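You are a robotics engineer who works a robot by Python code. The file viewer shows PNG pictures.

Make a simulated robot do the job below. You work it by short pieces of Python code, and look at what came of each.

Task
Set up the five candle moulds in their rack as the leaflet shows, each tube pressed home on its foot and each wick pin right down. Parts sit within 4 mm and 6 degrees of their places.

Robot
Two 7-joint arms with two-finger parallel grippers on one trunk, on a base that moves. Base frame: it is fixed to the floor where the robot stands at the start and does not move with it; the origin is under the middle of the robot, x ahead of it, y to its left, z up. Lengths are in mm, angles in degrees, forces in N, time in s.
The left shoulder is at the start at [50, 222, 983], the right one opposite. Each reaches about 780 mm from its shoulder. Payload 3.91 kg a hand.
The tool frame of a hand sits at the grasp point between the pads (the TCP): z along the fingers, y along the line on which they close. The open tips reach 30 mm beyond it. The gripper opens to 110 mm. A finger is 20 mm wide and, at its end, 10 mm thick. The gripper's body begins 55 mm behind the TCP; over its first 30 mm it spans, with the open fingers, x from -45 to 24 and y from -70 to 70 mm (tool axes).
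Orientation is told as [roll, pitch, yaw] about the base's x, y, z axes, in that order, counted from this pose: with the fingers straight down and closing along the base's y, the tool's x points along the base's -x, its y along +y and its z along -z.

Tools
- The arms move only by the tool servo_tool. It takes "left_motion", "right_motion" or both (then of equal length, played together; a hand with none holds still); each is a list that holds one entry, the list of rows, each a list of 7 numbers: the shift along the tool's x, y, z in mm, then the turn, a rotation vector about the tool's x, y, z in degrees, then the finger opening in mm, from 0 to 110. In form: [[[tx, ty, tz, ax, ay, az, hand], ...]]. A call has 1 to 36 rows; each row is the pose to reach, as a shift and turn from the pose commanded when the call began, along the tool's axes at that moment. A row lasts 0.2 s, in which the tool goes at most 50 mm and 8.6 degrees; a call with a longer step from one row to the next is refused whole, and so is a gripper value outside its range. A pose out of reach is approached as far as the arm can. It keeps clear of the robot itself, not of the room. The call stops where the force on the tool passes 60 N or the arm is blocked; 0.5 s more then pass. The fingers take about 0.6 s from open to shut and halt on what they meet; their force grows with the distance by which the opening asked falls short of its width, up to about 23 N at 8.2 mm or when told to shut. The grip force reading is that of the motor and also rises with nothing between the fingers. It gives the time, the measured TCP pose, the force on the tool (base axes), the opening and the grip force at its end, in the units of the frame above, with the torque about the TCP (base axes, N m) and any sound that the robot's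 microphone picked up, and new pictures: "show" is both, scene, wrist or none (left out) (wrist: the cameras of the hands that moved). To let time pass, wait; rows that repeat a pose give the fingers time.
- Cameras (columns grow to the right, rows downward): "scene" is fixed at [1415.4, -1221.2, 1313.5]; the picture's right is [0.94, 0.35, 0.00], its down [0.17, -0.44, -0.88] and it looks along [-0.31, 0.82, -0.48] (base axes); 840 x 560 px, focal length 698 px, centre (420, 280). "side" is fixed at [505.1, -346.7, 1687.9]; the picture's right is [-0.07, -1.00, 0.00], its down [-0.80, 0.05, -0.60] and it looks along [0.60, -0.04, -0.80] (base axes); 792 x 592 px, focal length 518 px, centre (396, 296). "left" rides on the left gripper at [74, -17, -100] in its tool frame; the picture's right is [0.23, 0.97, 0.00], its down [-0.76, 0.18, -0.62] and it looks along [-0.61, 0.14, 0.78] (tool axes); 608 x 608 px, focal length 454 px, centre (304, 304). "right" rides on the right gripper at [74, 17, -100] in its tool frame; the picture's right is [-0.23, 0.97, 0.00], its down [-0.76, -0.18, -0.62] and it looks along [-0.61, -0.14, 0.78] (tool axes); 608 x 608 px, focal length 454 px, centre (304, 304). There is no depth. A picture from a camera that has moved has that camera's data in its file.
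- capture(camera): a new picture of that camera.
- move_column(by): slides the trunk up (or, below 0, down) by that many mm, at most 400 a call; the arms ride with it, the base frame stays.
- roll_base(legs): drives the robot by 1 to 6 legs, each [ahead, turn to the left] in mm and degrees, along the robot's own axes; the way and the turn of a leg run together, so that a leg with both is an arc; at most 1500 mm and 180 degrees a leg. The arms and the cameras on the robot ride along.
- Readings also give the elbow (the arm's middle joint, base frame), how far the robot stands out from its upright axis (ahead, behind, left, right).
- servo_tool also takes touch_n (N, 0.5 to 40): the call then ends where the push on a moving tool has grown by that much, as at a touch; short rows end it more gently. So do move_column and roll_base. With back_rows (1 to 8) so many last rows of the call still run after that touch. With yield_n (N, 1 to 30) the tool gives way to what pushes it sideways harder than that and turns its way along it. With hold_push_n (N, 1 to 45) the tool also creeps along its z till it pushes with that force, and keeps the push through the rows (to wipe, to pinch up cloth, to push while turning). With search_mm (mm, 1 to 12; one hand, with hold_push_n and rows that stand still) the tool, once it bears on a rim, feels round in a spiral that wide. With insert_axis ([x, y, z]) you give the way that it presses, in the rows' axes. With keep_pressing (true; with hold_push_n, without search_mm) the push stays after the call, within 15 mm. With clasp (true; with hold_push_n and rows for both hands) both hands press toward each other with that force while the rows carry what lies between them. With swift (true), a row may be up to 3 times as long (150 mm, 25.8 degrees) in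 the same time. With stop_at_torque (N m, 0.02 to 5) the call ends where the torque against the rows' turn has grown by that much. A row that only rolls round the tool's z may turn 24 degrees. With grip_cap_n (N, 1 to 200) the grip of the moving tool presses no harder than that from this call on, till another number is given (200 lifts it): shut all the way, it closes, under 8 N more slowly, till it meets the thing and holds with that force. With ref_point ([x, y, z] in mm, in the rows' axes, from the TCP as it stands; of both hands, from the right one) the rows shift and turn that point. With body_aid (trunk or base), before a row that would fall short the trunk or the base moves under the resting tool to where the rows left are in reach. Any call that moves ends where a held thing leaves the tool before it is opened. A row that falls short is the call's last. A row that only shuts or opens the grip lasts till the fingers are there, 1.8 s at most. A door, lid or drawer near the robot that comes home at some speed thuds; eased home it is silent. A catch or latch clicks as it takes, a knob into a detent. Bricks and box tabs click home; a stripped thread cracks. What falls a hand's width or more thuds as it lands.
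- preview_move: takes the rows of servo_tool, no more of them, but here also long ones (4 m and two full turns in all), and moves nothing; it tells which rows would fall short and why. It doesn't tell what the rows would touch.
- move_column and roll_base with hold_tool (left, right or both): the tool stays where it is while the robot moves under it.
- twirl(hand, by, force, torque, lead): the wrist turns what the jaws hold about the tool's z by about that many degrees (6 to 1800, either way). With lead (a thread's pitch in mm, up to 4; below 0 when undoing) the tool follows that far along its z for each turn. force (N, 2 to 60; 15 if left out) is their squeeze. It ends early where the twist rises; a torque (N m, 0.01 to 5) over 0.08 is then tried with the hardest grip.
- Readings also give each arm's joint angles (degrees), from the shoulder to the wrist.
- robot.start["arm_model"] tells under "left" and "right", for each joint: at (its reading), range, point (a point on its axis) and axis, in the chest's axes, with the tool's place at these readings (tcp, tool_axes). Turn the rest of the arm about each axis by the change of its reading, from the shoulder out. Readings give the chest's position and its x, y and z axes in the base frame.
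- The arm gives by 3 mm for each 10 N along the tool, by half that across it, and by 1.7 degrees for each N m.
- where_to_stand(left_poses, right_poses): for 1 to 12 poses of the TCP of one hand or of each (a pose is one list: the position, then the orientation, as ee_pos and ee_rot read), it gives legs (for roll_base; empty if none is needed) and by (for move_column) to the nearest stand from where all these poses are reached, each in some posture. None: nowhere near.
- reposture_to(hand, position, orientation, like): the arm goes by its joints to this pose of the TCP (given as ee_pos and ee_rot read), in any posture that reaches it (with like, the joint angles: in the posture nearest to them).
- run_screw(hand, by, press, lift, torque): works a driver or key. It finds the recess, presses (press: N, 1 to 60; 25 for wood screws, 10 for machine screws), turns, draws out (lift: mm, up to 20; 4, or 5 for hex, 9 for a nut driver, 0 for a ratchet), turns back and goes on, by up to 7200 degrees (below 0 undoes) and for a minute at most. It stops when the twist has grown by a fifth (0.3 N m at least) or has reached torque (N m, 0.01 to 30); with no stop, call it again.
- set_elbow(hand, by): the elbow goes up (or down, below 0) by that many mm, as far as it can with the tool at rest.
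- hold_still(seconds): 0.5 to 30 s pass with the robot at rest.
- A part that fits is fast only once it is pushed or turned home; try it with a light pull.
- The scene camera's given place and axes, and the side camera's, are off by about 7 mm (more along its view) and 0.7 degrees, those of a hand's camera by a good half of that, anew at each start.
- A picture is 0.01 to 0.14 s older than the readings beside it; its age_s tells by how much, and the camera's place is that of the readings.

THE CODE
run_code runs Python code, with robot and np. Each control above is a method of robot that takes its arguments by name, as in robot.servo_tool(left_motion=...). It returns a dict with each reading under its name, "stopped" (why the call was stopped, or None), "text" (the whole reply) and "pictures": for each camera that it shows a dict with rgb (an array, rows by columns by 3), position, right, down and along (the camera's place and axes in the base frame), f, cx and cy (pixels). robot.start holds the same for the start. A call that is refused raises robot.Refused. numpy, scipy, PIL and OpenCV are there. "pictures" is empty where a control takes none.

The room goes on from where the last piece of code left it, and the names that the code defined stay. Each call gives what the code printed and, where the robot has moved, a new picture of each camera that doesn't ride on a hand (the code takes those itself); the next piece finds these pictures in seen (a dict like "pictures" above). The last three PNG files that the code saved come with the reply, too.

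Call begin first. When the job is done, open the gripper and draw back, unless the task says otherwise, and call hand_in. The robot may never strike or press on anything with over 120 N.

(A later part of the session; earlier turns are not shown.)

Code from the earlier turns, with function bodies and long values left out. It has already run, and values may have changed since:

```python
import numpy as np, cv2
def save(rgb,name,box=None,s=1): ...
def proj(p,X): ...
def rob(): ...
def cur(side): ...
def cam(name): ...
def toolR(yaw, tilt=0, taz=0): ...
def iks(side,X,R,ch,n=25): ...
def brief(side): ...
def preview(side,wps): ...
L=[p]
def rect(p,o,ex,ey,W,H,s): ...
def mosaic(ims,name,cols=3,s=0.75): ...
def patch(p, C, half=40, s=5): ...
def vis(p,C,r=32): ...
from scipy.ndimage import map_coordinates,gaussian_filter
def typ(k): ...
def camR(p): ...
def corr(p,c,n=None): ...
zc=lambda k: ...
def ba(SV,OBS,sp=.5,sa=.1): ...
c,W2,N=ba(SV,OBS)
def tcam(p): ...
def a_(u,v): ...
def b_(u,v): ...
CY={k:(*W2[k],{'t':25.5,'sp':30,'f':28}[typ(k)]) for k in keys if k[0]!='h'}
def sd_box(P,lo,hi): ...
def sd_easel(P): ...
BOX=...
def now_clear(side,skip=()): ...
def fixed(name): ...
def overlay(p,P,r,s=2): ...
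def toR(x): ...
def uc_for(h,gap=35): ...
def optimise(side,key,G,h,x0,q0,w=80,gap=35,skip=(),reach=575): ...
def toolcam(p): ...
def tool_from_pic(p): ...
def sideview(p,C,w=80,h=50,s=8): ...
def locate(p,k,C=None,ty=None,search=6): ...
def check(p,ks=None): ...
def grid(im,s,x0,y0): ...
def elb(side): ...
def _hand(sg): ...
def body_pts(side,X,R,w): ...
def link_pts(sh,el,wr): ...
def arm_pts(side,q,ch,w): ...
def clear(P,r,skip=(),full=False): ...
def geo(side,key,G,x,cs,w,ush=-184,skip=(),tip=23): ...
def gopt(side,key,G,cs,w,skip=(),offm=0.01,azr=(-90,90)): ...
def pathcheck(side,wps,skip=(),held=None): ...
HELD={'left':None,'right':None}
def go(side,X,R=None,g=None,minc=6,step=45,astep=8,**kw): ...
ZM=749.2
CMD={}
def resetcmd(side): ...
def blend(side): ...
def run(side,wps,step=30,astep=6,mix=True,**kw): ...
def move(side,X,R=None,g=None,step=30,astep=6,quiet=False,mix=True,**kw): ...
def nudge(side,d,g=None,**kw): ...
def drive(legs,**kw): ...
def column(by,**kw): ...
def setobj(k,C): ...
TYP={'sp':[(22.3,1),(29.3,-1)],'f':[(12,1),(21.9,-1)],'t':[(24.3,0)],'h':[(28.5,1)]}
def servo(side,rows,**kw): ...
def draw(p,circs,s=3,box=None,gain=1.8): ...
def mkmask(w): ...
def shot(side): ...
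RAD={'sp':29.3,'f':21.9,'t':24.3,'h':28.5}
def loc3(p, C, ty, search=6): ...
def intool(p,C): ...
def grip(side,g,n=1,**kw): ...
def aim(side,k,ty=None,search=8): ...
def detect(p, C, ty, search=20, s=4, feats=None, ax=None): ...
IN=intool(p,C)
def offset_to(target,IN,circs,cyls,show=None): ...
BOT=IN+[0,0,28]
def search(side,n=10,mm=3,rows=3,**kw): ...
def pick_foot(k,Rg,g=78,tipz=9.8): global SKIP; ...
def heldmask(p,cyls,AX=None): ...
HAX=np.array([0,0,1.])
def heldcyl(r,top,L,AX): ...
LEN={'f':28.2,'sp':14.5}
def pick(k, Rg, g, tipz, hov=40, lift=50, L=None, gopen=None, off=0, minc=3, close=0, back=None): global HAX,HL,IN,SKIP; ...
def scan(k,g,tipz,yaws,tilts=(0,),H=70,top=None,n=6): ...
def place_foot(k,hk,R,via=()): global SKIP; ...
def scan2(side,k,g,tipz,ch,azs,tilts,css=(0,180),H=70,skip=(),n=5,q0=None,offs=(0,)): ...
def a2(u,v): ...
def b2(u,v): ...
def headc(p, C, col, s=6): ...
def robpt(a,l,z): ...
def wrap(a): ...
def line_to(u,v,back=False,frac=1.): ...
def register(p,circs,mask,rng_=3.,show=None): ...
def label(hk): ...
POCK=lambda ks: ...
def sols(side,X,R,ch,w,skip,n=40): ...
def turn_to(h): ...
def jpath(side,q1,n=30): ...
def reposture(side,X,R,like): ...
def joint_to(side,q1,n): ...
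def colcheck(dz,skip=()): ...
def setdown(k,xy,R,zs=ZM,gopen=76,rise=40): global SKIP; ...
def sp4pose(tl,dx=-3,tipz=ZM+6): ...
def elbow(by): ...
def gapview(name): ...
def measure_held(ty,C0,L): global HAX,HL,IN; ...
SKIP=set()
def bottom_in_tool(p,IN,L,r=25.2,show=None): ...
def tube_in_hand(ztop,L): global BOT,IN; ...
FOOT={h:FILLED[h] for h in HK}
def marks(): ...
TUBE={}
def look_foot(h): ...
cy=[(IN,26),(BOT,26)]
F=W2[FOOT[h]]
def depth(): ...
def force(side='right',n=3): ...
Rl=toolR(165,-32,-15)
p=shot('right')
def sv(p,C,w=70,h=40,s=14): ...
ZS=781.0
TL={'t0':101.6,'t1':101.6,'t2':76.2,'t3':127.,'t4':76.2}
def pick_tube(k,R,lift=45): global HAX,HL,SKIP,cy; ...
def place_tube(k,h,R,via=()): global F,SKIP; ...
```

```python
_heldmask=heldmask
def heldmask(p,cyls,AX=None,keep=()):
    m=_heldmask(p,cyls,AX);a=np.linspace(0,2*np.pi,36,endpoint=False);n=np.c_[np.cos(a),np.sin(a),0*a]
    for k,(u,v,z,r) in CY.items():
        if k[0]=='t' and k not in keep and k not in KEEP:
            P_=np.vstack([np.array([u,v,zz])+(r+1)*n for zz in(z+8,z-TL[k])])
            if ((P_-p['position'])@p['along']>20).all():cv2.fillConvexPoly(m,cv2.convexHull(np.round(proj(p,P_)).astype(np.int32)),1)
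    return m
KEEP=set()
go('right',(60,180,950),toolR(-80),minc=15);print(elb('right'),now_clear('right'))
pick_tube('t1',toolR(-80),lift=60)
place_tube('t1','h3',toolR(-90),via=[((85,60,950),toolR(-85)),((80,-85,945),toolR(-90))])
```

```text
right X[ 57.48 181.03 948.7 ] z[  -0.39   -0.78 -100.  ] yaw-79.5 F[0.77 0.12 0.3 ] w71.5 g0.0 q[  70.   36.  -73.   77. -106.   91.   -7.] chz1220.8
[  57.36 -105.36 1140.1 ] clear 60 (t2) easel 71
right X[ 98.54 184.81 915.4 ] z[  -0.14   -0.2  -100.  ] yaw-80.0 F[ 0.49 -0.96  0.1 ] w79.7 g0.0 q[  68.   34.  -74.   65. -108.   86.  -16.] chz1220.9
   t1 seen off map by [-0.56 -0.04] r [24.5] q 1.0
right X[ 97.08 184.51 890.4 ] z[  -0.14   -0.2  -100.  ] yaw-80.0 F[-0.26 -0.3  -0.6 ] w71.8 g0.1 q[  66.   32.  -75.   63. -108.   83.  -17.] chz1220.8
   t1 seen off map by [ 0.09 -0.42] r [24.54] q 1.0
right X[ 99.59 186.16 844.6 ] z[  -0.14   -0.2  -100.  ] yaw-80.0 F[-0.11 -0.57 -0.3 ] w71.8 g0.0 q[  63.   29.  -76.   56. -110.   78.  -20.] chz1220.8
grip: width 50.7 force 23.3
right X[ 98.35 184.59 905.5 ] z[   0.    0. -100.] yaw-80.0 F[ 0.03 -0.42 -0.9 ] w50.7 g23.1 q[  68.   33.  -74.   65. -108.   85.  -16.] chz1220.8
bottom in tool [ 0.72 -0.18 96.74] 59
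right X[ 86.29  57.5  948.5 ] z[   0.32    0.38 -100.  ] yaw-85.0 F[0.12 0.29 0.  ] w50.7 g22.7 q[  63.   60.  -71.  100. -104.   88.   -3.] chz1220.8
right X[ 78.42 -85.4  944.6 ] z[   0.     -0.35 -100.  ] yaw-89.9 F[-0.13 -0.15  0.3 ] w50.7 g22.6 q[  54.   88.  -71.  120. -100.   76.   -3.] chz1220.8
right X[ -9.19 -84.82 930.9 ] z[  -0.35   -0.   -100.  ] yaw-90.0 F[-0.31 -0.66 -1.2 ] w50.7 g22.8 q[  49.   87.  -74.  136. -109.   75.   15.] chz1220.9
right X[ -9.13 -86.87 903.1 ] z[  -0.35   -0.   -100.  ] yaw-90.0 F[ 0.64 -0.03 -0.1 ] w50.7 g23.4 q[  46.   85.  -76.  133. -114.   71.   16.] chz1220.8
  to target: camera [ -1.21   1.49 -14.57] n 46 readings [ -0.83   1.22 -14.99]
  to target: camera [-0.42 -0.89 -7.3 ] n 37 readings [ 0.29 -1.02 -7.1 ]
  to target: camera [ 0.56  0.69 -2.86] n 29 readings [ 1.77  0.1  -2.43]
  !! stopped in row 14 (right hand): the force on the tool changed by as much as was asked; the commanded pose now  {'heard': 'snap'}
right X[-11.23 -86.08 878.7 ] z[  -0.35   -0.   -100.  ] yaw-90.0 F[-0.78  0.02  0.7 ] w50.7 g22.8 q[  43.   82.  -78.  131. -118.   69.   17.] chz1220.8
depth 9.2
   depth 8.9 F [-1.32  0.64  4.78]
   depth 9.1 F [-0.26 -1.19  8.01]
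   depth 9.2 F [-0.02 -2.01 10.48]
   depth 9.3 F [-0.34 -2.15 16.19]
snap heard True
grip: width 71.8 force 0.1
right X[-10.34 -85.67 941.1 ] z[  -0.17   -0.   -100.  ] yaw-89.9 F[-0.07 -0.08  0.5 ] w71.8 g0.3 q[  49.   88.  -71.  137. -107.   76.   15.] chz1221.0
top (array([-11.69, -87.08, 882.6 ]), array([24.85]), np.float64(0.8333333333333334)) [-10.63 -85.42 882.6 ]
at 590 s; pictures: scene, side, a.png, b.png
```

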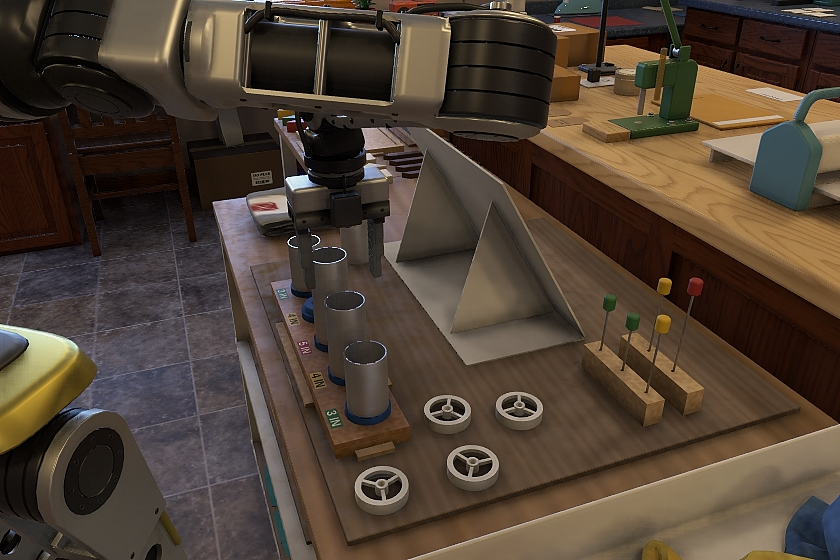

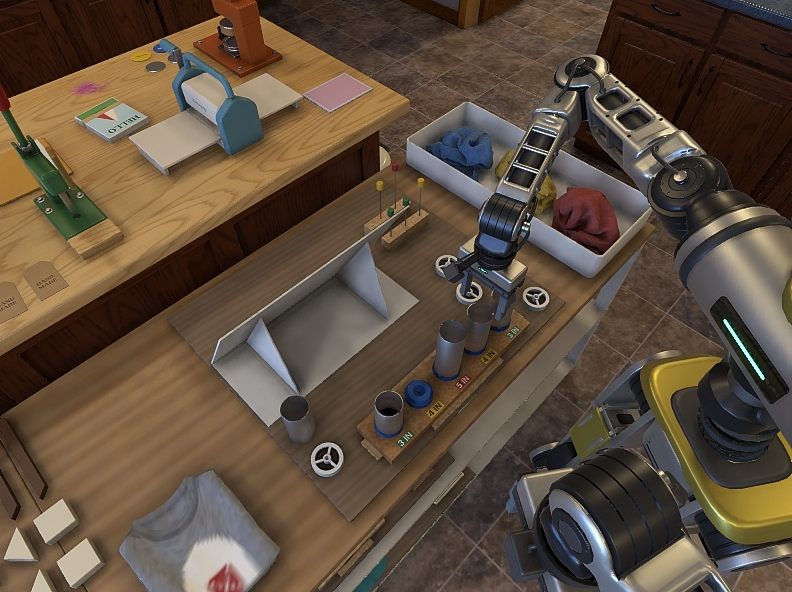

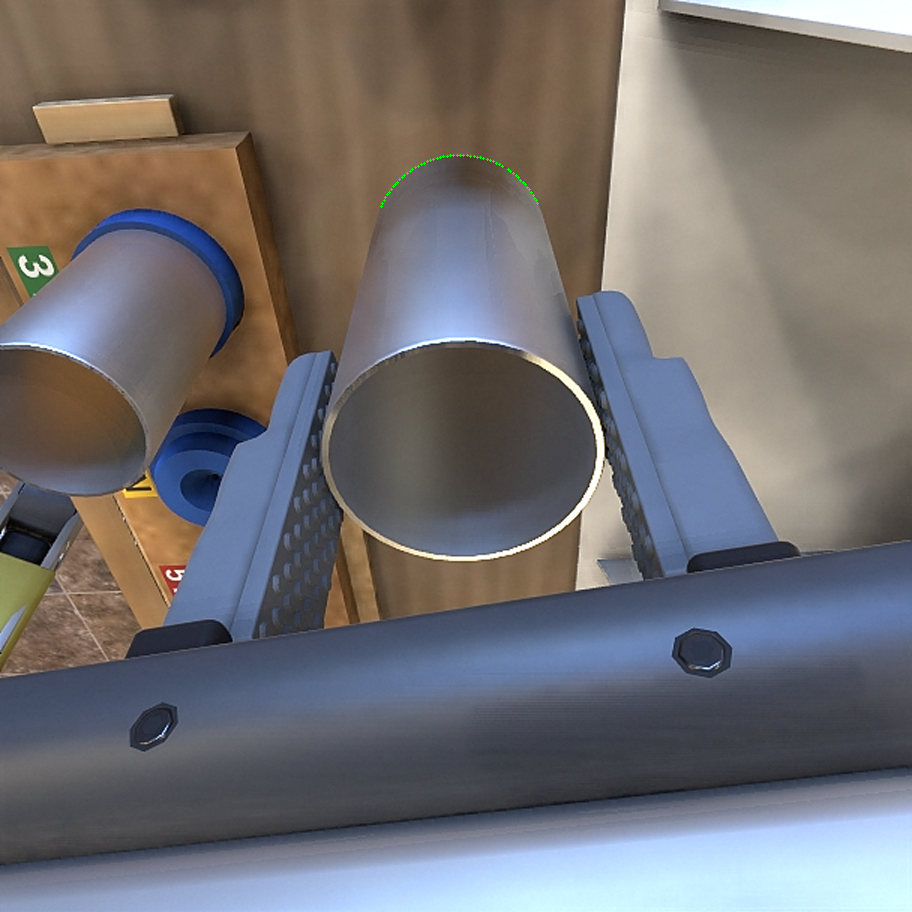

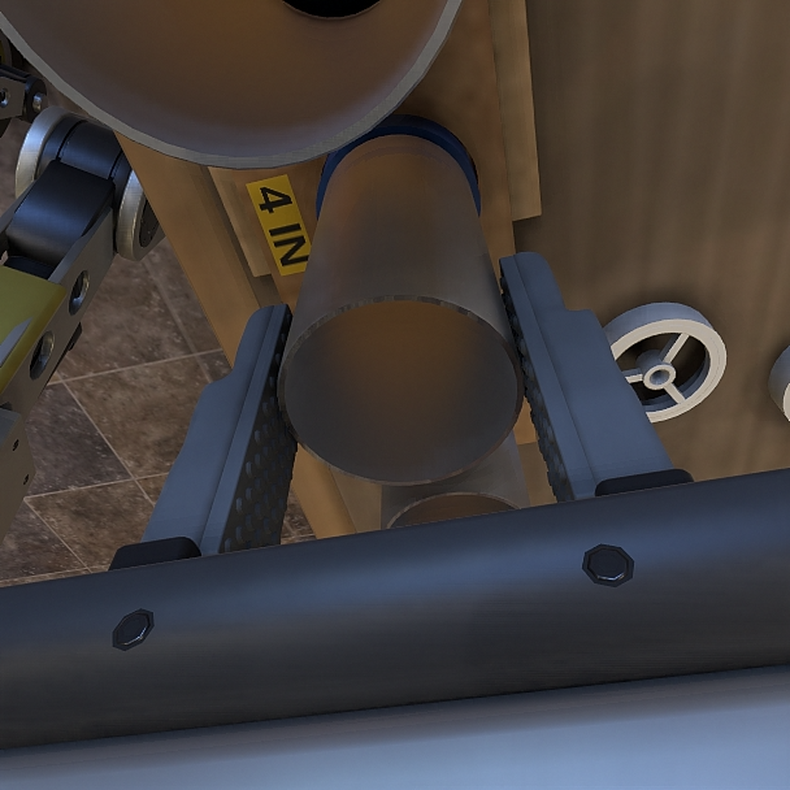

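```python
print(rob()); print(cur('right')); print({k:np.round(v,1) for k,v in W2.items()})
print(CY); print(KEEP, TUBE, HELD, SKIP)
```

```text
[-421.96 -120.85   54.3 ]
(array([-10.34, -85.67, 941.1 ]), array([[-0.,  1., -0.],
       [ 1.,  0., -0.],
       [ 0., -0., -1.]]))
{'h0': array([-10.8, 160.3, 771.4]), 'h1': array([-10.7,  78.4, 771.4]), 'h2': array([-10.6,  -3.5, 771.4]), 'h3': array([-10.6, -85.4, 771.4]), 'h4': array([ -10.6, -167.4,  771.4]), 't0': array([100.3, 280.1, 850.8]), 't1': array([-10.6, -85.4, 882.6]), 't2': array([-10.8, 160.3, 857.2]), 't3': array([-10.6,  -3.5, 908. ]), 't4': array([ -10.6, -167.4,  857.2]), 'sp0': array([ 23.4, 283.8, 763.7]), 'sp1': array([ -31.1, -284.7,  763.7]), 'sp2': array([ 171.4, -217.5,  763.7]), 'sp3': array([  84.6, -192.1,  763.7]), 'f0': array([-10.6,  -3.5, 791.4]), 'f1': array([-10.7,  78.4, 791. ]), 'f2': array([-10.6, -85.4, 791. ]), 'f3': array([ -10.6, -167.4,  791. ]), 'f4': array([-10.8, 160.3, 791. ]), 'sp4': array([  73.4, -288.4,  763.7])}
{'t0': (np.float64(100.31285689213423), np.float64(280.1194538090307), np.float64(851.8205505083228), 25.5), 'sp0': (np.float64(23.407067058975137), np.float64(283.7984650475671), np.float64(764.7268704537665), 30), 'sp1': (np.float64(-31.11054716856173), np.float64(-284.65467534069114), np.float64(764.7268704537665), 30), 'sp2': (np.float64(171.42673607396864), np.float64(-217.45067437828038), np.float64(764.7268704537665), 30), 'red': (379.7, -250.7, 921, 8.5), 'y1': (379.3, -200.8, 896, 8.5), 'y2': (319, -276.2, 895.5, 8.5), 'g1': (317.9, -174.4, 870.5, 8.5), 'g2': (318, -224.8, 870.3, 8.5), 'f0': (np.float64(-10.606257748248487), np.float64(-3.5058053440406387), np.float64(791.4000000000001), 28), 'f1': (np.float64(-10.70012375407372), np.float64(78.38633246427997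), np.float64(791.0), 28), 'f2': (np.float64(-10.632271431763906), np.float64(-85.42458326635196), np.float64(791.0), 28), 'f3': (np.float64(-10.575896517396304), np.float64(-167.3641349215962), np.float64(791.0), 28), 'f4': (np.float64(-10.764911113786852), np.float64(160.2991086454909), np.float64(791.0), 28), 'sp4': (np.float64(73.3973795372155), np.float64(-288.441262542289), np.float64(763.7), 30), 'sp3': (np.float64(84.62428739364549), np.float64(-192.10401227271188), np.float64(763.7), 30), 't4': (np.float64(-10.575896517396304), np.float64(-167.3641349215962), np.float64(857.2), 25.5), 't3': (np.float64(-10.606257748248487), np.float64(-3.5058053440406387), np.float64(908.0), 25.5), 't2': (np.float64(-10.764911113786852), np.float64(160.2991086454909), np.float64(857.2), 25.5), 't1': (np.float64(-10.632271431763906), np.float64(-85.42458326635196), np.float64(882.6), 25.5)}
set() {'h4': 't4', 'h2': 't3', 'h0': 't2', 'h3': 't1'} {'left': None, 'right': None} set()
at 590 s; pictures: none, as the robot has not moved
```

```python
go('right',np.array([-20,-86,1060.]),toolR(-90))
print(elb('right') if 'elb' in globals() else '')
```

```text
right X[ -21.01  -87.19 1060.5 ] z[   0.7    0.  -100. ] yaw-90.0 F[-0.41 -0.17  0.4 ] w71.8 g0.1 q[ 62.  90. -55. 142. -84.  95.  17.] chz1221.0
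[  40.07 -365.55 1224.5 ]
at 591 s; pictures: scene, side
```

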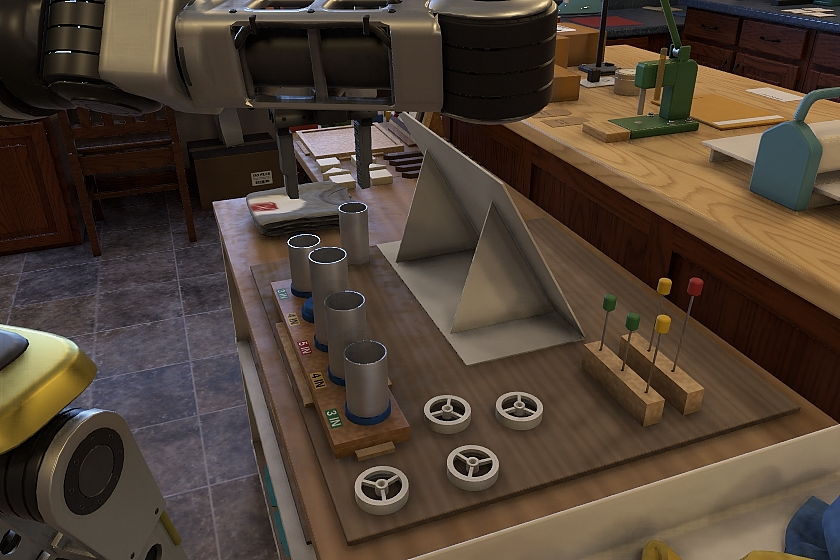

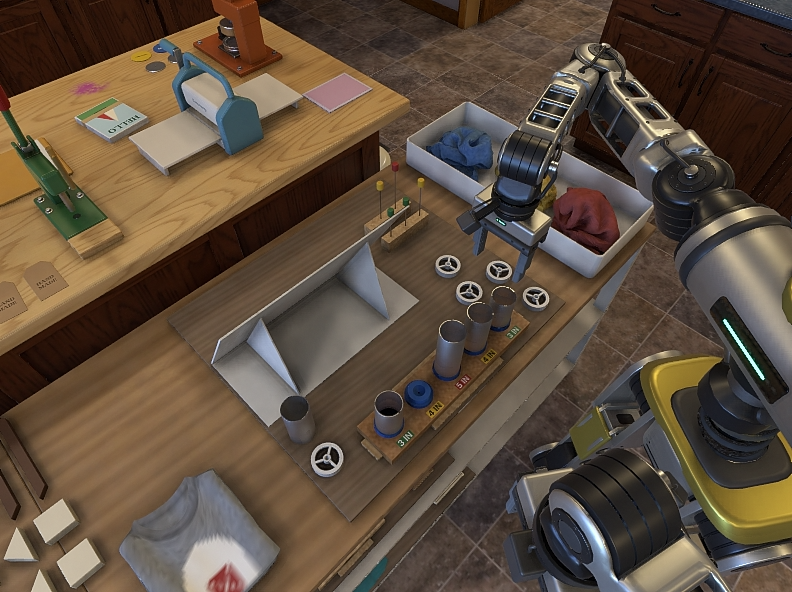

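```python
P0=robot.start['pictures'];print(P0.keys())
save(P0['scene']['rgb'],'a.png');save(P0['side']['rgb'],'b.png')
print(BOX)
```

```text
dict_keys(['scene', 'right', 'left', 'side'])
{'bench': ((548, -482, 858), (1400, 1500, 905)), 'benchstuff': ((640, -480, 860), (1400, 1500, 1100)), 'tray': ((-95, -680, 700), (510, -400, 840)), 'shirt': ((-80, 420, 700), (180, 660, 790)), 'blk1': ((302, -295, 700), (330, -152, 785)), 'blk2': ((362, -295, 700), (390, -152, 785)), 'cloths': ((-60, -660, 700), (480, -430, 880))}
at 591 s; pictures: a.png, b.png
```

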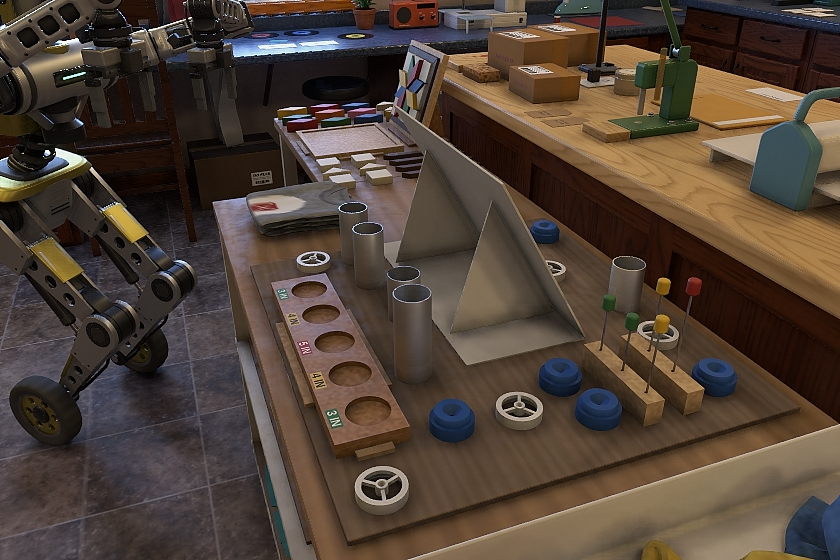

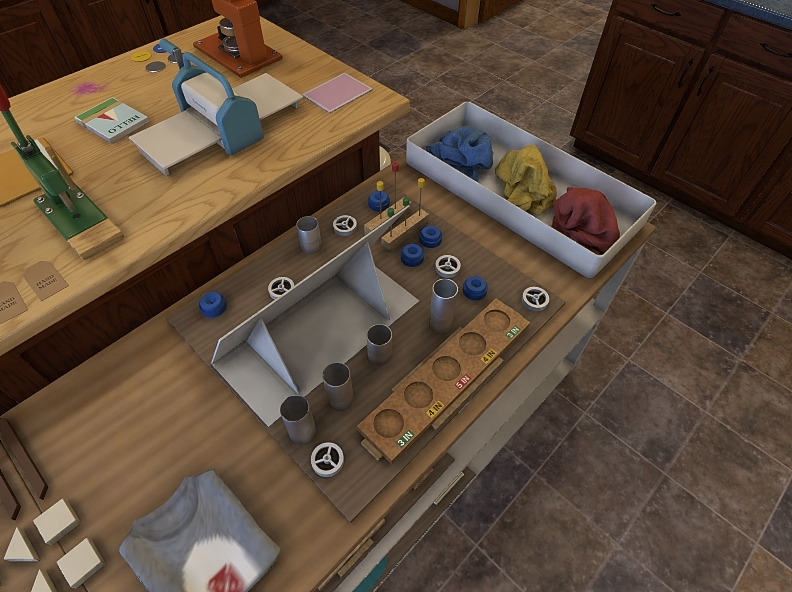

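```python
import glob
print(glob.glob('pics/*')[:10], len(glob.glob('pics/*')))
for nm in ('L','Lc','SV','allp'):
    for i,q in enumerate(globals()[nm]): print(nm,i,np.round(q['position']),np.round(q['along'],2))
save(mosaic([q['rgb'] for q in L]) if False else np.hstack([q['rgb'] for q in L]),'a.png')
```

```text
['pics/738_right.png', 'pics/147_right.json', 'pics/001_scene.png', 'pics/308_scene.json', 'pics/124_side.json', 'pics/021_right.json', 'pics/558_scene.png', 'pics/438_right.json', 'pics/374_scene.json', 'pics/482_scene.json'] 738
L 0 [ 400.   99. 1250.] [-0.61  0.14 -0.78]
L 1 [ 410.   55. 1241.] [-0.5   0.04 -0.87]
L 2 [ 427.  221. 1172.] [-0.51  0.03 -0.86]
Lc 0 [ 403.  100. 1250.] [-0.61  0.14 -0.78]
Lc 1 [ 412.   57. 1241.] [-0.5   0.03 -0.87]
Lc 2 [ 429.  223. 1172.] [-0.51  0.03 -0.86]
SV 0 [ 457.  175. 1224.] [-0.24  0.04 -0.97]
SV 1 [ 449.    7. 1219.] [-0.24 -0.03 -0.97]
SV 2 [ 398. -153. 1213.] [-0.27 -0.13 -0.95]
SV 3 [ 338. -119. 1188.] [-0.06 -0.66 -0.75]
SV 4 [ 173. -148. 1190.] [ 0.46 -0.43 -0.78]
SV 5 [ 150. -146. 1159.] [-0.43 -0.45 -0.78]
SV 6 [ 135.   56. 1123.] [-0.48  0.03 -0.88]
SV 7 [ 142.  251. 1172.] [-0.45 -0.18 -0.88]
SV 8 [  87.  404. 1160.] [-0.14 -0.61 -0.78]
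SV 9 [  72.  196. 1160.] [-0.14 -0.61 -0.78]
SV 10 [  33.   36. 1123.] [ 0.08 -0.62 -0.78]
SV 11 [ -32.   15. 1141.] [ 0.46 -0.14 -0.88]
allp 0 [ 457.  175. 1224.] [-0.24  0.04 -0.97]
allp 1 [ 449.    7. 1219.] [-0.24 -0.03 -0.97]
allp 2 [ 398. -153. 1213.] [-0.27 -0.13 -0.95]
allp 3 [ 338. -119. 1188.] [-0.06 -0.66 -0.75]
allp 4 [ 173. -148. 1190.] [ 0.46 -0.43 -0.78]
allp 5 [ 150. -146. 1159.] [-0.43 -0.45 -0.78]
allp 6 [ 135.   56. 1123.] [-0.48  0.03 -0.88]
allp 7 [ 142.  251. 1172.] [-0.45 -0.18 -0.88]
allp 8 [  87.  404. 1160.] [-0.14 -0.61 -0.78]
allp 9 [  72.  196. 1160.] [-0.14 -0.61 -0.78]
allp 10 [  33.   36. 1123.] [ 0.08 -0.62 -0.78]
allp 11 [ -32.   15. 1141.] [ 0.46 -0.14 -0.88]
allp 12 [-132.  455. 1215.] [-0.14 -0.46 -0.87]
allp 13 [-121.  549. 1229.] [-0.25 -0.57 -0.78]
at 591 s; pictures: a.png
```

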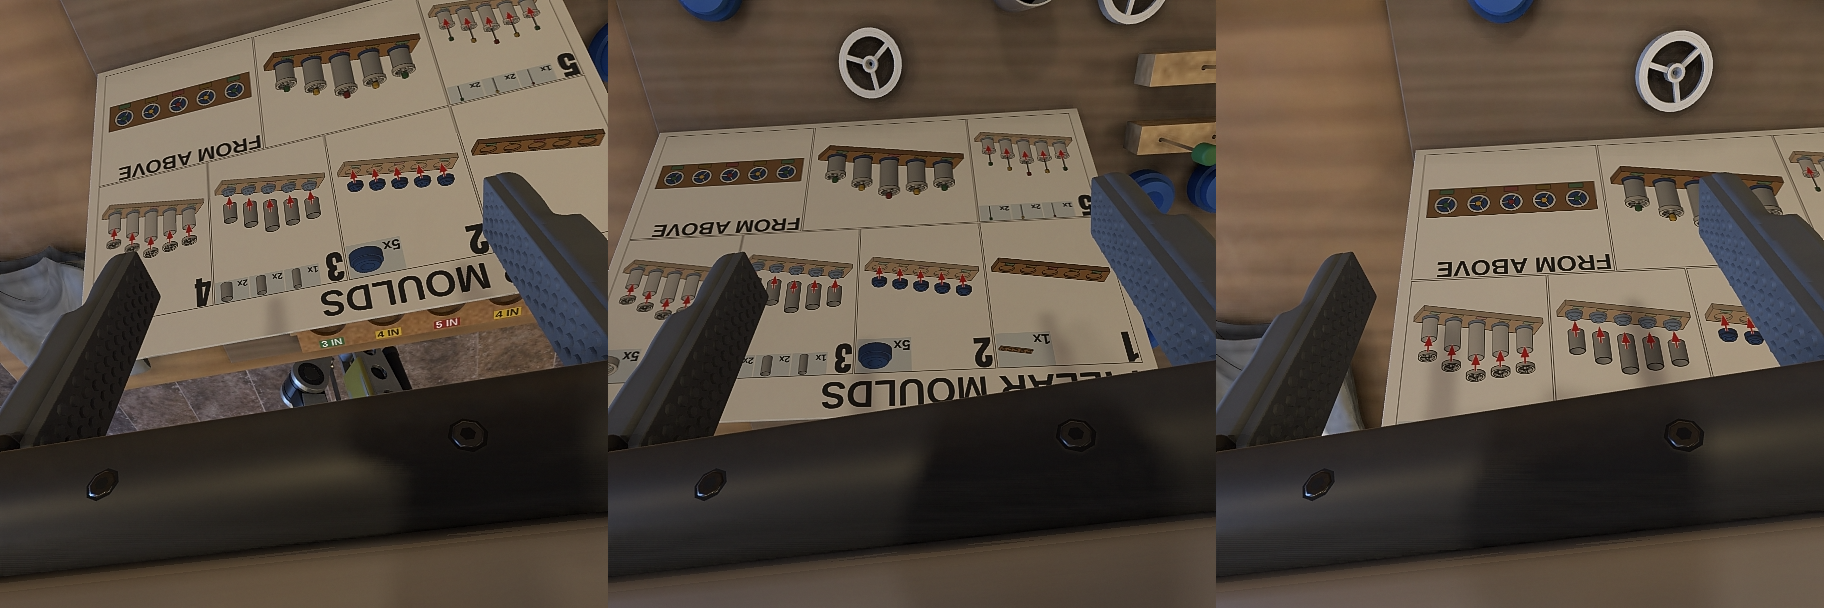

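```python
im_=np.asarray(L[2]['rgb'])[165:235,200:400][::-1,::-1]
a_=cv2.resize(np.clip(im_*1.5,0,255).astype(np.uint8),None,fx=7,fy=7,interpolation=cv2.INTER_CUBIC)
im_=np.asarray(L[1]['rgb'])[140:210,35:235][::-1,::-1]
b_=cv2.resize(np.clip(im_*1.5,0,255).astype(np.uint8),None,fx=7,fy=7,interpolation=cv2.INTER_CUBIC)
save(np.vstack([a_,b_]),'a.png')
```

```text
at 591 s; pictures: a.png
```

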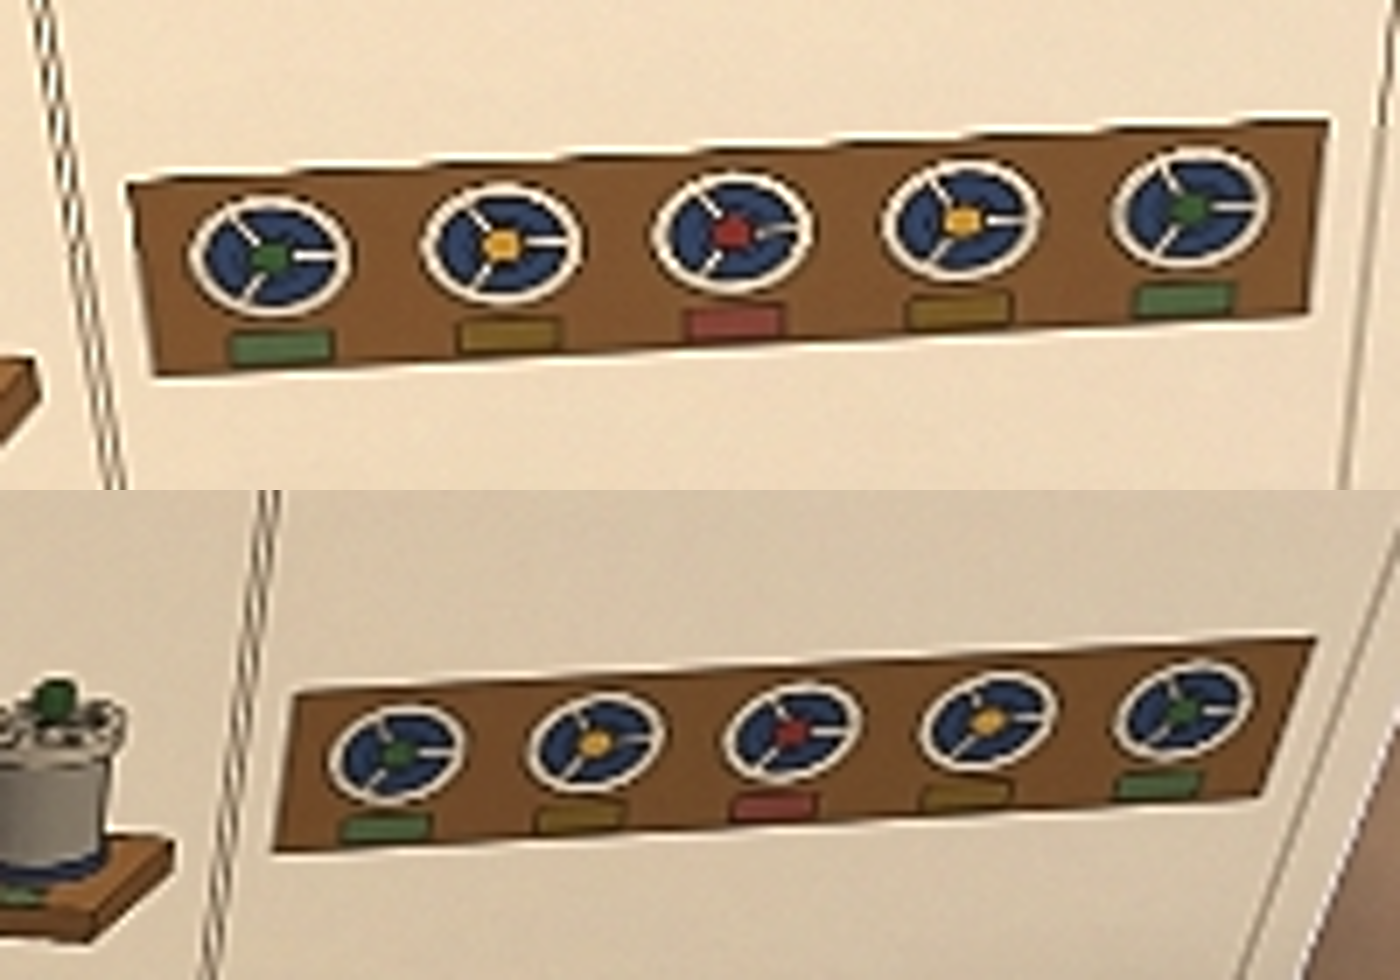

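```python
turn_to(92); drive([(90,0)]); turn_to(55)
print(rob(),cur('right')[0],now_clear('right'))
scan('t0',72,W2['t0'][2]-35,(-110,-100,-90,-80,-70,-60))
scan('sp0',74,ZM+6,range(-200,0,15),n=14)
```

```text
robot [-423.3  -117.67   90.9 ] centre to edge 310 None
robot [-422.18 -120.79   92.  ] centre to edge 309 None
robot [-426.93  -29.55   92.4 ] centre to edge 314 None
robot [-423.27  -29.18   55.3 ] centre to edge 310 None
[-423.27  -29.18   55.3 ] [ -25.43   12.29 1058.3 ] clear 121 (t3) easel 169
t0 28.6 easel -100 0 [  58.   29.  -65.   56. -117.   81.   -2.]
t0 28.6 easel -80 0 [  58.   29.  -65.   56. -117.   81.  -22.]
t0 28.4 easel -60 0 [  58.   29.  -65.   56. -117.   81.  -42.]
t0 28.3 easel -90 0 [  58.   29.  -65.   56. -117.   81.  -12.]
t0 27.7 easel -110 0 [  58.   29.  -65.   56. -117.   81.    8.]
t0 27.7 easel -70 0 [  58.   29.  -65.   56. -117.   81.  -32.]
sp0 25.5 t0 -185 0 [  53.   26.  -72.   61. -120.   75.   95.]
sp0 23.8 t0 -170 0 [  53.   26.  -72.   61. -120.   75.   80.]
sp0 22.1 t0 -200 0 [  53.   26.  -72.   61. -120.   75.  110.]
sp0 16.7 t0 -155 0 [  53.   26.  -72.   61. -120.   75.   65.]
sp0 6.6 t0 -35 0 [  53.   26.  -72.   61. -120.   75.  -55.]
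sp0 5.6 t0 -5 0 [  53.   26.  -72.   61. -120.   75.  -85.]
sp0 5.1 t0 -140 0 [  53.   26.  -72.   61. -120.   75.   50.]
sp0 3.7 t0 -20 0 [  53.   26.  -72.   61. -120.   75.  -70.]
sp0 1.2 t0 -50 0 [  53.   26.  -72.   61. -120.   75.  -40.]
sp0 -6.3 t0 -125 0 [  53.   26.  -72.   61. -120.   75.   35.]
sp0 -6.4 t0 -95 0 [  53.   26.  -72.   61. -120.   75.    5.]
sp0 -8.3 t0 -80 0 [  53.   26.  -72.   61. -120.   75.  -10.]
sp0 -8.5 t0 -65 0 [  53.   26.  -72.   61. -120.   75.  -25.]
sp0 -9.6 t0 -110 0 [  53.   26.  -72.   61. -120.   75.   20.]
at 598 s; pictures: scene, side
```

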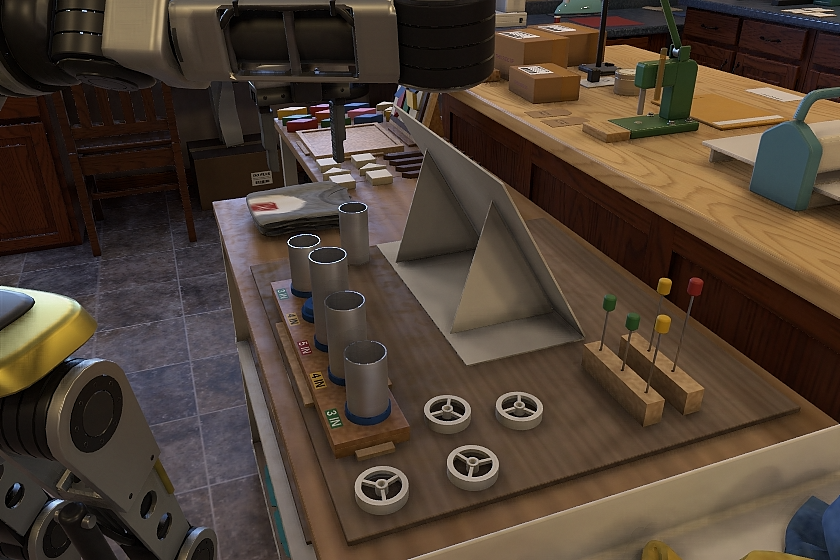

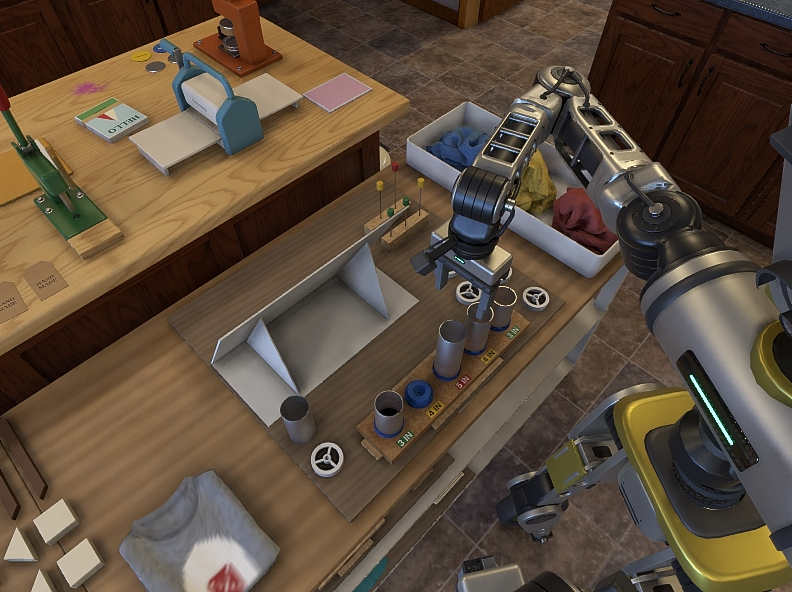

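```python
go('right',np.array([50,200,1010.]),toolR(-80),g=80)
pick_tube('t0',toolR(-80),lift=60)
print(brief('right'))
```

```text
right X[  49.05  201.25 1011.9 ] z[  -0.14   -0.2  -100.  ] yaw-80.0 F[ 0.19 -0.84  1.1 ] w79.9 g0.0 q[  66.   50.  -61.   99. -104.  102.   -1.] chz1220.8
right X[101.04 278.07 916.6 ] z[  -0.14   -0.2  -100.  ] yaw-80.0 F[ 0.15 -1.2  -0.5 ] w79.9 g0.1 q[  65.   34.  -66.   64. -112.   89.  -18.] chz1220.8
   t0 seen off map by [0.12 0.27] r [24.58] q 1.0
right X[101.56 278.81 891.7 ] z[  -0.17   -0.03 -100.  ] yaw-80.0 F[ 0.29 -0.12  0.2 ] w71.8 g0.0 q[  63.   32.  -67.   62. -113.   86.  -19.] chz1220.8
   t0 seen off map by [ 0.14 -1.39] r [24.73] q 1.0
right X[ 99.37 279.81 847.3 ] z[  -0.14   -0.2  -100.  ] yaw-80.0 F[-0.05 -0.36  0.3 ] w71.8 g0.0 q[  60.   29.  -68.   55. -114.   80.  -21.] chz1220.7
grip: width 50.4 force 23.0
right X[100.07 279.99 907.2 ] z[  -0.23    0.31 -100.  ] yaw-80.0 F[-0.58 -0.96 -0.5 ] w50.4 g23.3 q[  65.   33.  -67.   63. -112.   88.  -18.] chz1220.7
bottom in tool [ 0.32 -0.14 97.46] 60
right X[100.07 279.99 907.2 ] z[  -0.23    0.31 -100.  ] yaw-80.0 F[-0.58 -0.96 -0.5 ] w50.4 g23.3 q[  65.   33.  -67.   63. -112.   88.  -18.] chz1220.7
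at 606 s; pictures: scene, side, a.png
```

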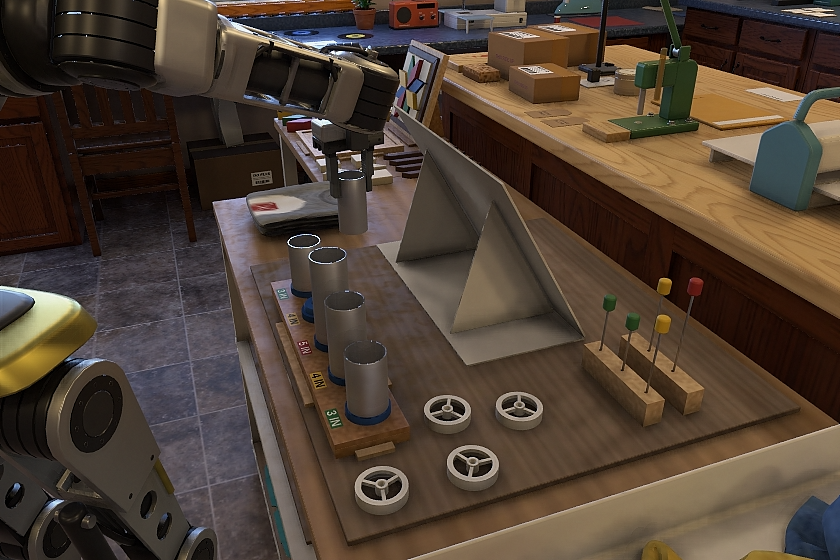

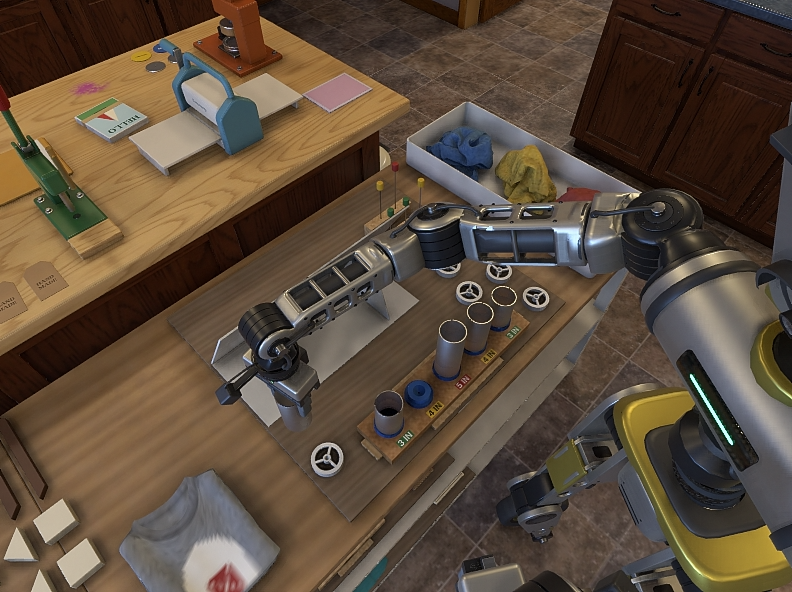

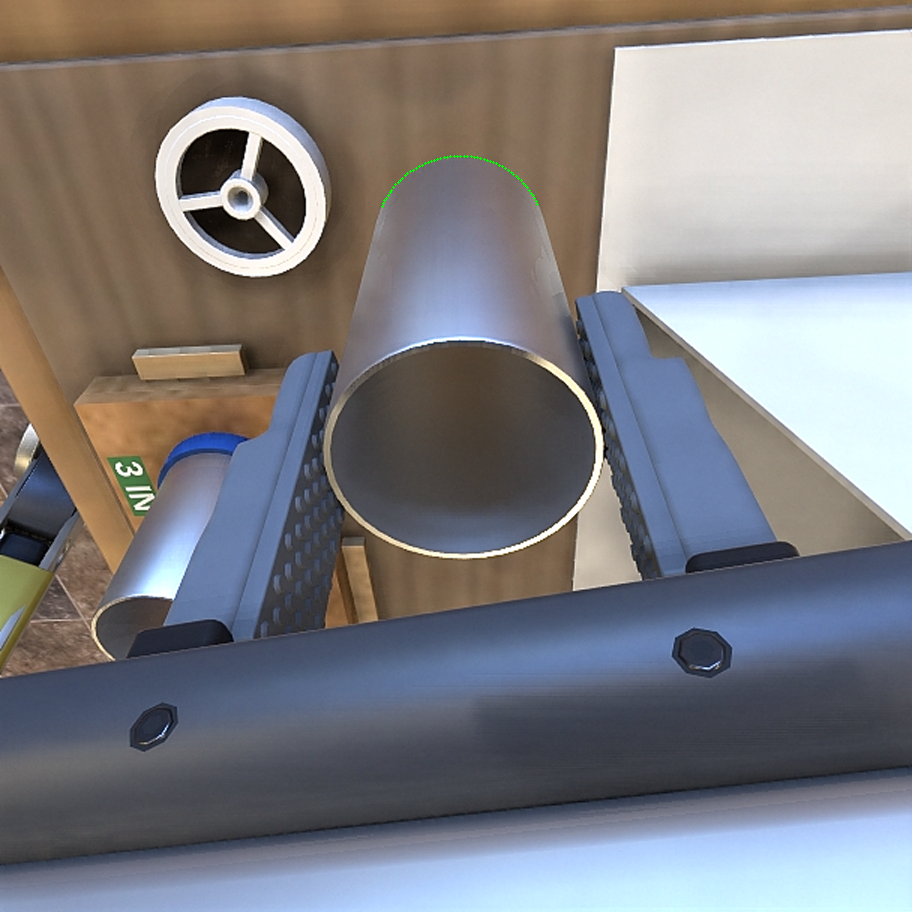

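```python
place_tube('t0','h1',toolR(-90),via=[(np.array([80,240,985.]),toolR(-85)),(np.array([-10.7,78.4,990.]),toolR(-90))])
print(brief('right'))
```

```text
right X[ 81.58 238.3  985.8 ] z[   0.17    0.01 -100.  ] yaw-85.1 F[ 0.08 -0.07 -0.3 ] w50.4 g23.2 q[  67.   44.  -64.   84. -108.   98.   -4.] chz1220.7
right X[-11.41  77.78 989.5 ] z[   0.52    0.18 -100.  ] yaw-89.8 F[ 0.16  0.79 -0.6 ] w50.4 g23.2 q[  53.   73.  -59.  130. -101.   93.   20.] chz1220.7
right X[-10.83  78.74 933.5 ] z[   0.52    0.18 -100.  ] yaw-89.8 F[-0.4   0.75 -1.  ] w50.4 g23.4 q[  47.   72.  -64.  128. -110.   86.   19.] chz1220.7
right X[ -8.67  78.17 903.3 ] z[   0.      0.35 -100.  ] yaw-90.2 F[ 0.86 -0.09 -0.3 ] w50.4 g22.8 q[  43.   70.  -66.  125. -114.   82.   18.] chz1220.7
  to target: camera [ -1.89   1.45 -15.42] n 46 readings [ -1.31   0.31 -15.14]
  to target: camera [ 1.   -0.39 -7.77] n 44 readings [ 1.18 -1.57 -7.05]
  to target: camera [-0.44 -0.12 -3.2 ] n 48 readings [-0.97 -0.02 -2.91]
  !! stopped in row 14 (right hand): the force on the tool changed by as much as was asked; the commanded pose now  {'heard': 'snap'}
right X[-11.83  77.62 878.6 ] z[   0.      0.17 -100.  ] yaw-90.1 F[ 0.38 -0.47  1.1 ] w50.4 g23.3 q[  41.   69.  -67.  122. -117.   79.   18.] chz1220.7
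depth 10.1
   depth 10.1 F [ 1.02 -1.87  3.17]
   depth 10.0 F [ 0.01 -1.37  6.93]
   depth 9.9 F [-0.36 -2.63 10.16]
   depth 10.0 F [ 0.25 -2.57 14.24]
   depth 10.3 F [ 0.15 -2.31 18.78]
snap heard True
grip: width 72.2 force 0.2
right X[-10.72  76.91 939.  ] z[  -0.35    0.   -100.  ] yaw-90.1 F[ 0.19 -0.7   0.  ] w72.2 g0.1 q[  46.   72.  -62.  128. -108.   87.   19.] chz1221.7
top (array([-10.22,  78.24, 882.6 ]), array([24.63]), np.float64(0.875)) [-10.7   78.39 882.6 ]
right X[-10.72  76.91 939.  ] z[  -0.35    0.   -100.  ] yaw-90.1 F[ 0.19 -0.7   0.  ] w72.2 g0.1 q[  46.   72.  -62.  128. -108.   87.   19.] chz1221.7
at 625 s; pictures: scene, side, b.png
```

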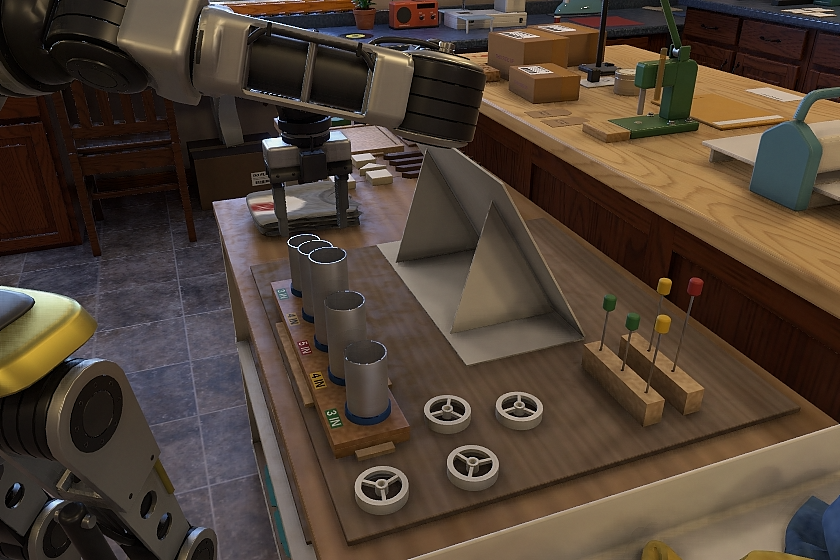

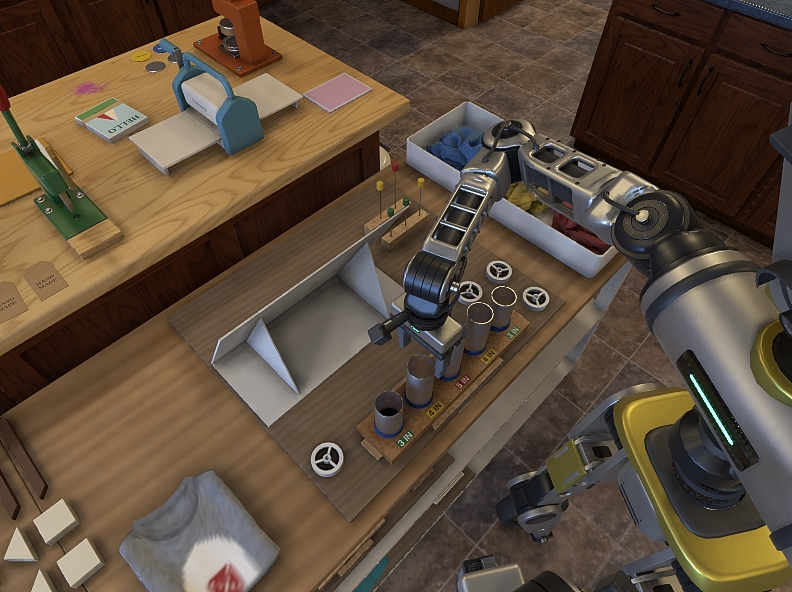

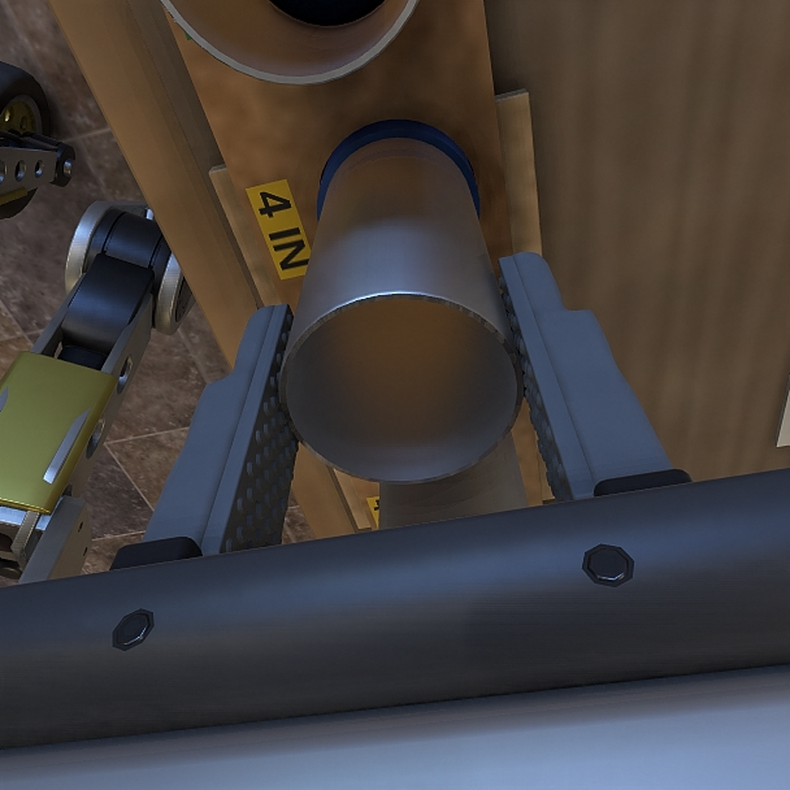

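```python
def spoke(p,C,ax=None,r0=11,r1=19):
    a=np.radians(np.arange(0,360,.5));rr=np.linspace(r0,r1,9)
    P_=np.array(C)+rr[:,None,None]*np.stack([np.cos(a),np.sin(a),0*a],-1)
    uv=proj(p,P_)-.5;g=np.asarray(p['rgb']).astype(np.float32).mean(2)
    I=map_coordinates(g,[uv[...,1],uv[...,0]],order=1,mode='nearest').mean(0)
    J=gaussian_filter(I,6,mode='wrap');f=J.reshape(3,240).sum(0);a0=f.argmax()
    out=[]
    for j in range(3):
        idx=(a0+240*j+np.arange(-40,41));w=I[idx%720];th=w.min()+.75*(w.max()-w.min());ww=np.maximum(w-th,0)
        out.append((ww*idx).sum()/ww.sum()*.5-120*j)
    return float(np.mean(out)%120),np.round(np.array(out)%120,1)
print(TYP,RAD,LEN)
go('right',np.array([-10,90,980.]),toolR(-80),g=84)
go('right',np.array([23.4,283.8,950.]),toolR(-70))
go('right',np.array([23.4,283.8,850.]),toolR(-70))
p=shot('right');d=detect(p,W2['sp0'],'sp',search=8);print(d,spoke(p,d[0]))
save(patch(p,d[0],40,10),'a.png');save(p['rgb'],'b.png',s=1.3)
```

```text
{'sp': [(22.3, 1), (29.3, -1)], 'f': [(12, 2), (21.9, 2)], 't': [(24.5, 0)], 'h': [(28.5, 1)]} {'sp': 29.3, 'f': 21.9, 't': 24.5, 'h': 28.5} {'f': 28.2, 'sp': 14.5}
right X[ -7.96  91.53 980.2 ] z[  -0.58    0.25 -100.  ] yaw-79.7 F[0.06 0.22 0.3 ] w84.6 g0.1 q[  52.   70.  -59.  128. -103.   93.    9.] chz1221.7
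right X[ 22.52 285.03 950.3 ] z[   0.4   -0.6 -100. ] yaw-70.2 F[-0.32 -0.52  0.2 ] w84.6 g0.1 q[  65.   33.  -66.   81. -113.   96.  -12.] chz1221.7
right X[ 23.61 285.81 848.3 ] z[   0.51   -0.37 -100.  ] yaw-70.2 F[-0.25  0.62  0.2 ] w84.6 g0.1 q[  57.   30.  -70.   71. -118.   83.  -16.] chz1221.7
(array([ 24.16, 283.71, 763.73]), array([22.53, 29.45]), np.float64(0.875)) (64.25519986570109, array([64.8, 63. , 64.9]))
at 628 s; pictures: scene, side, a.png, b.png
```

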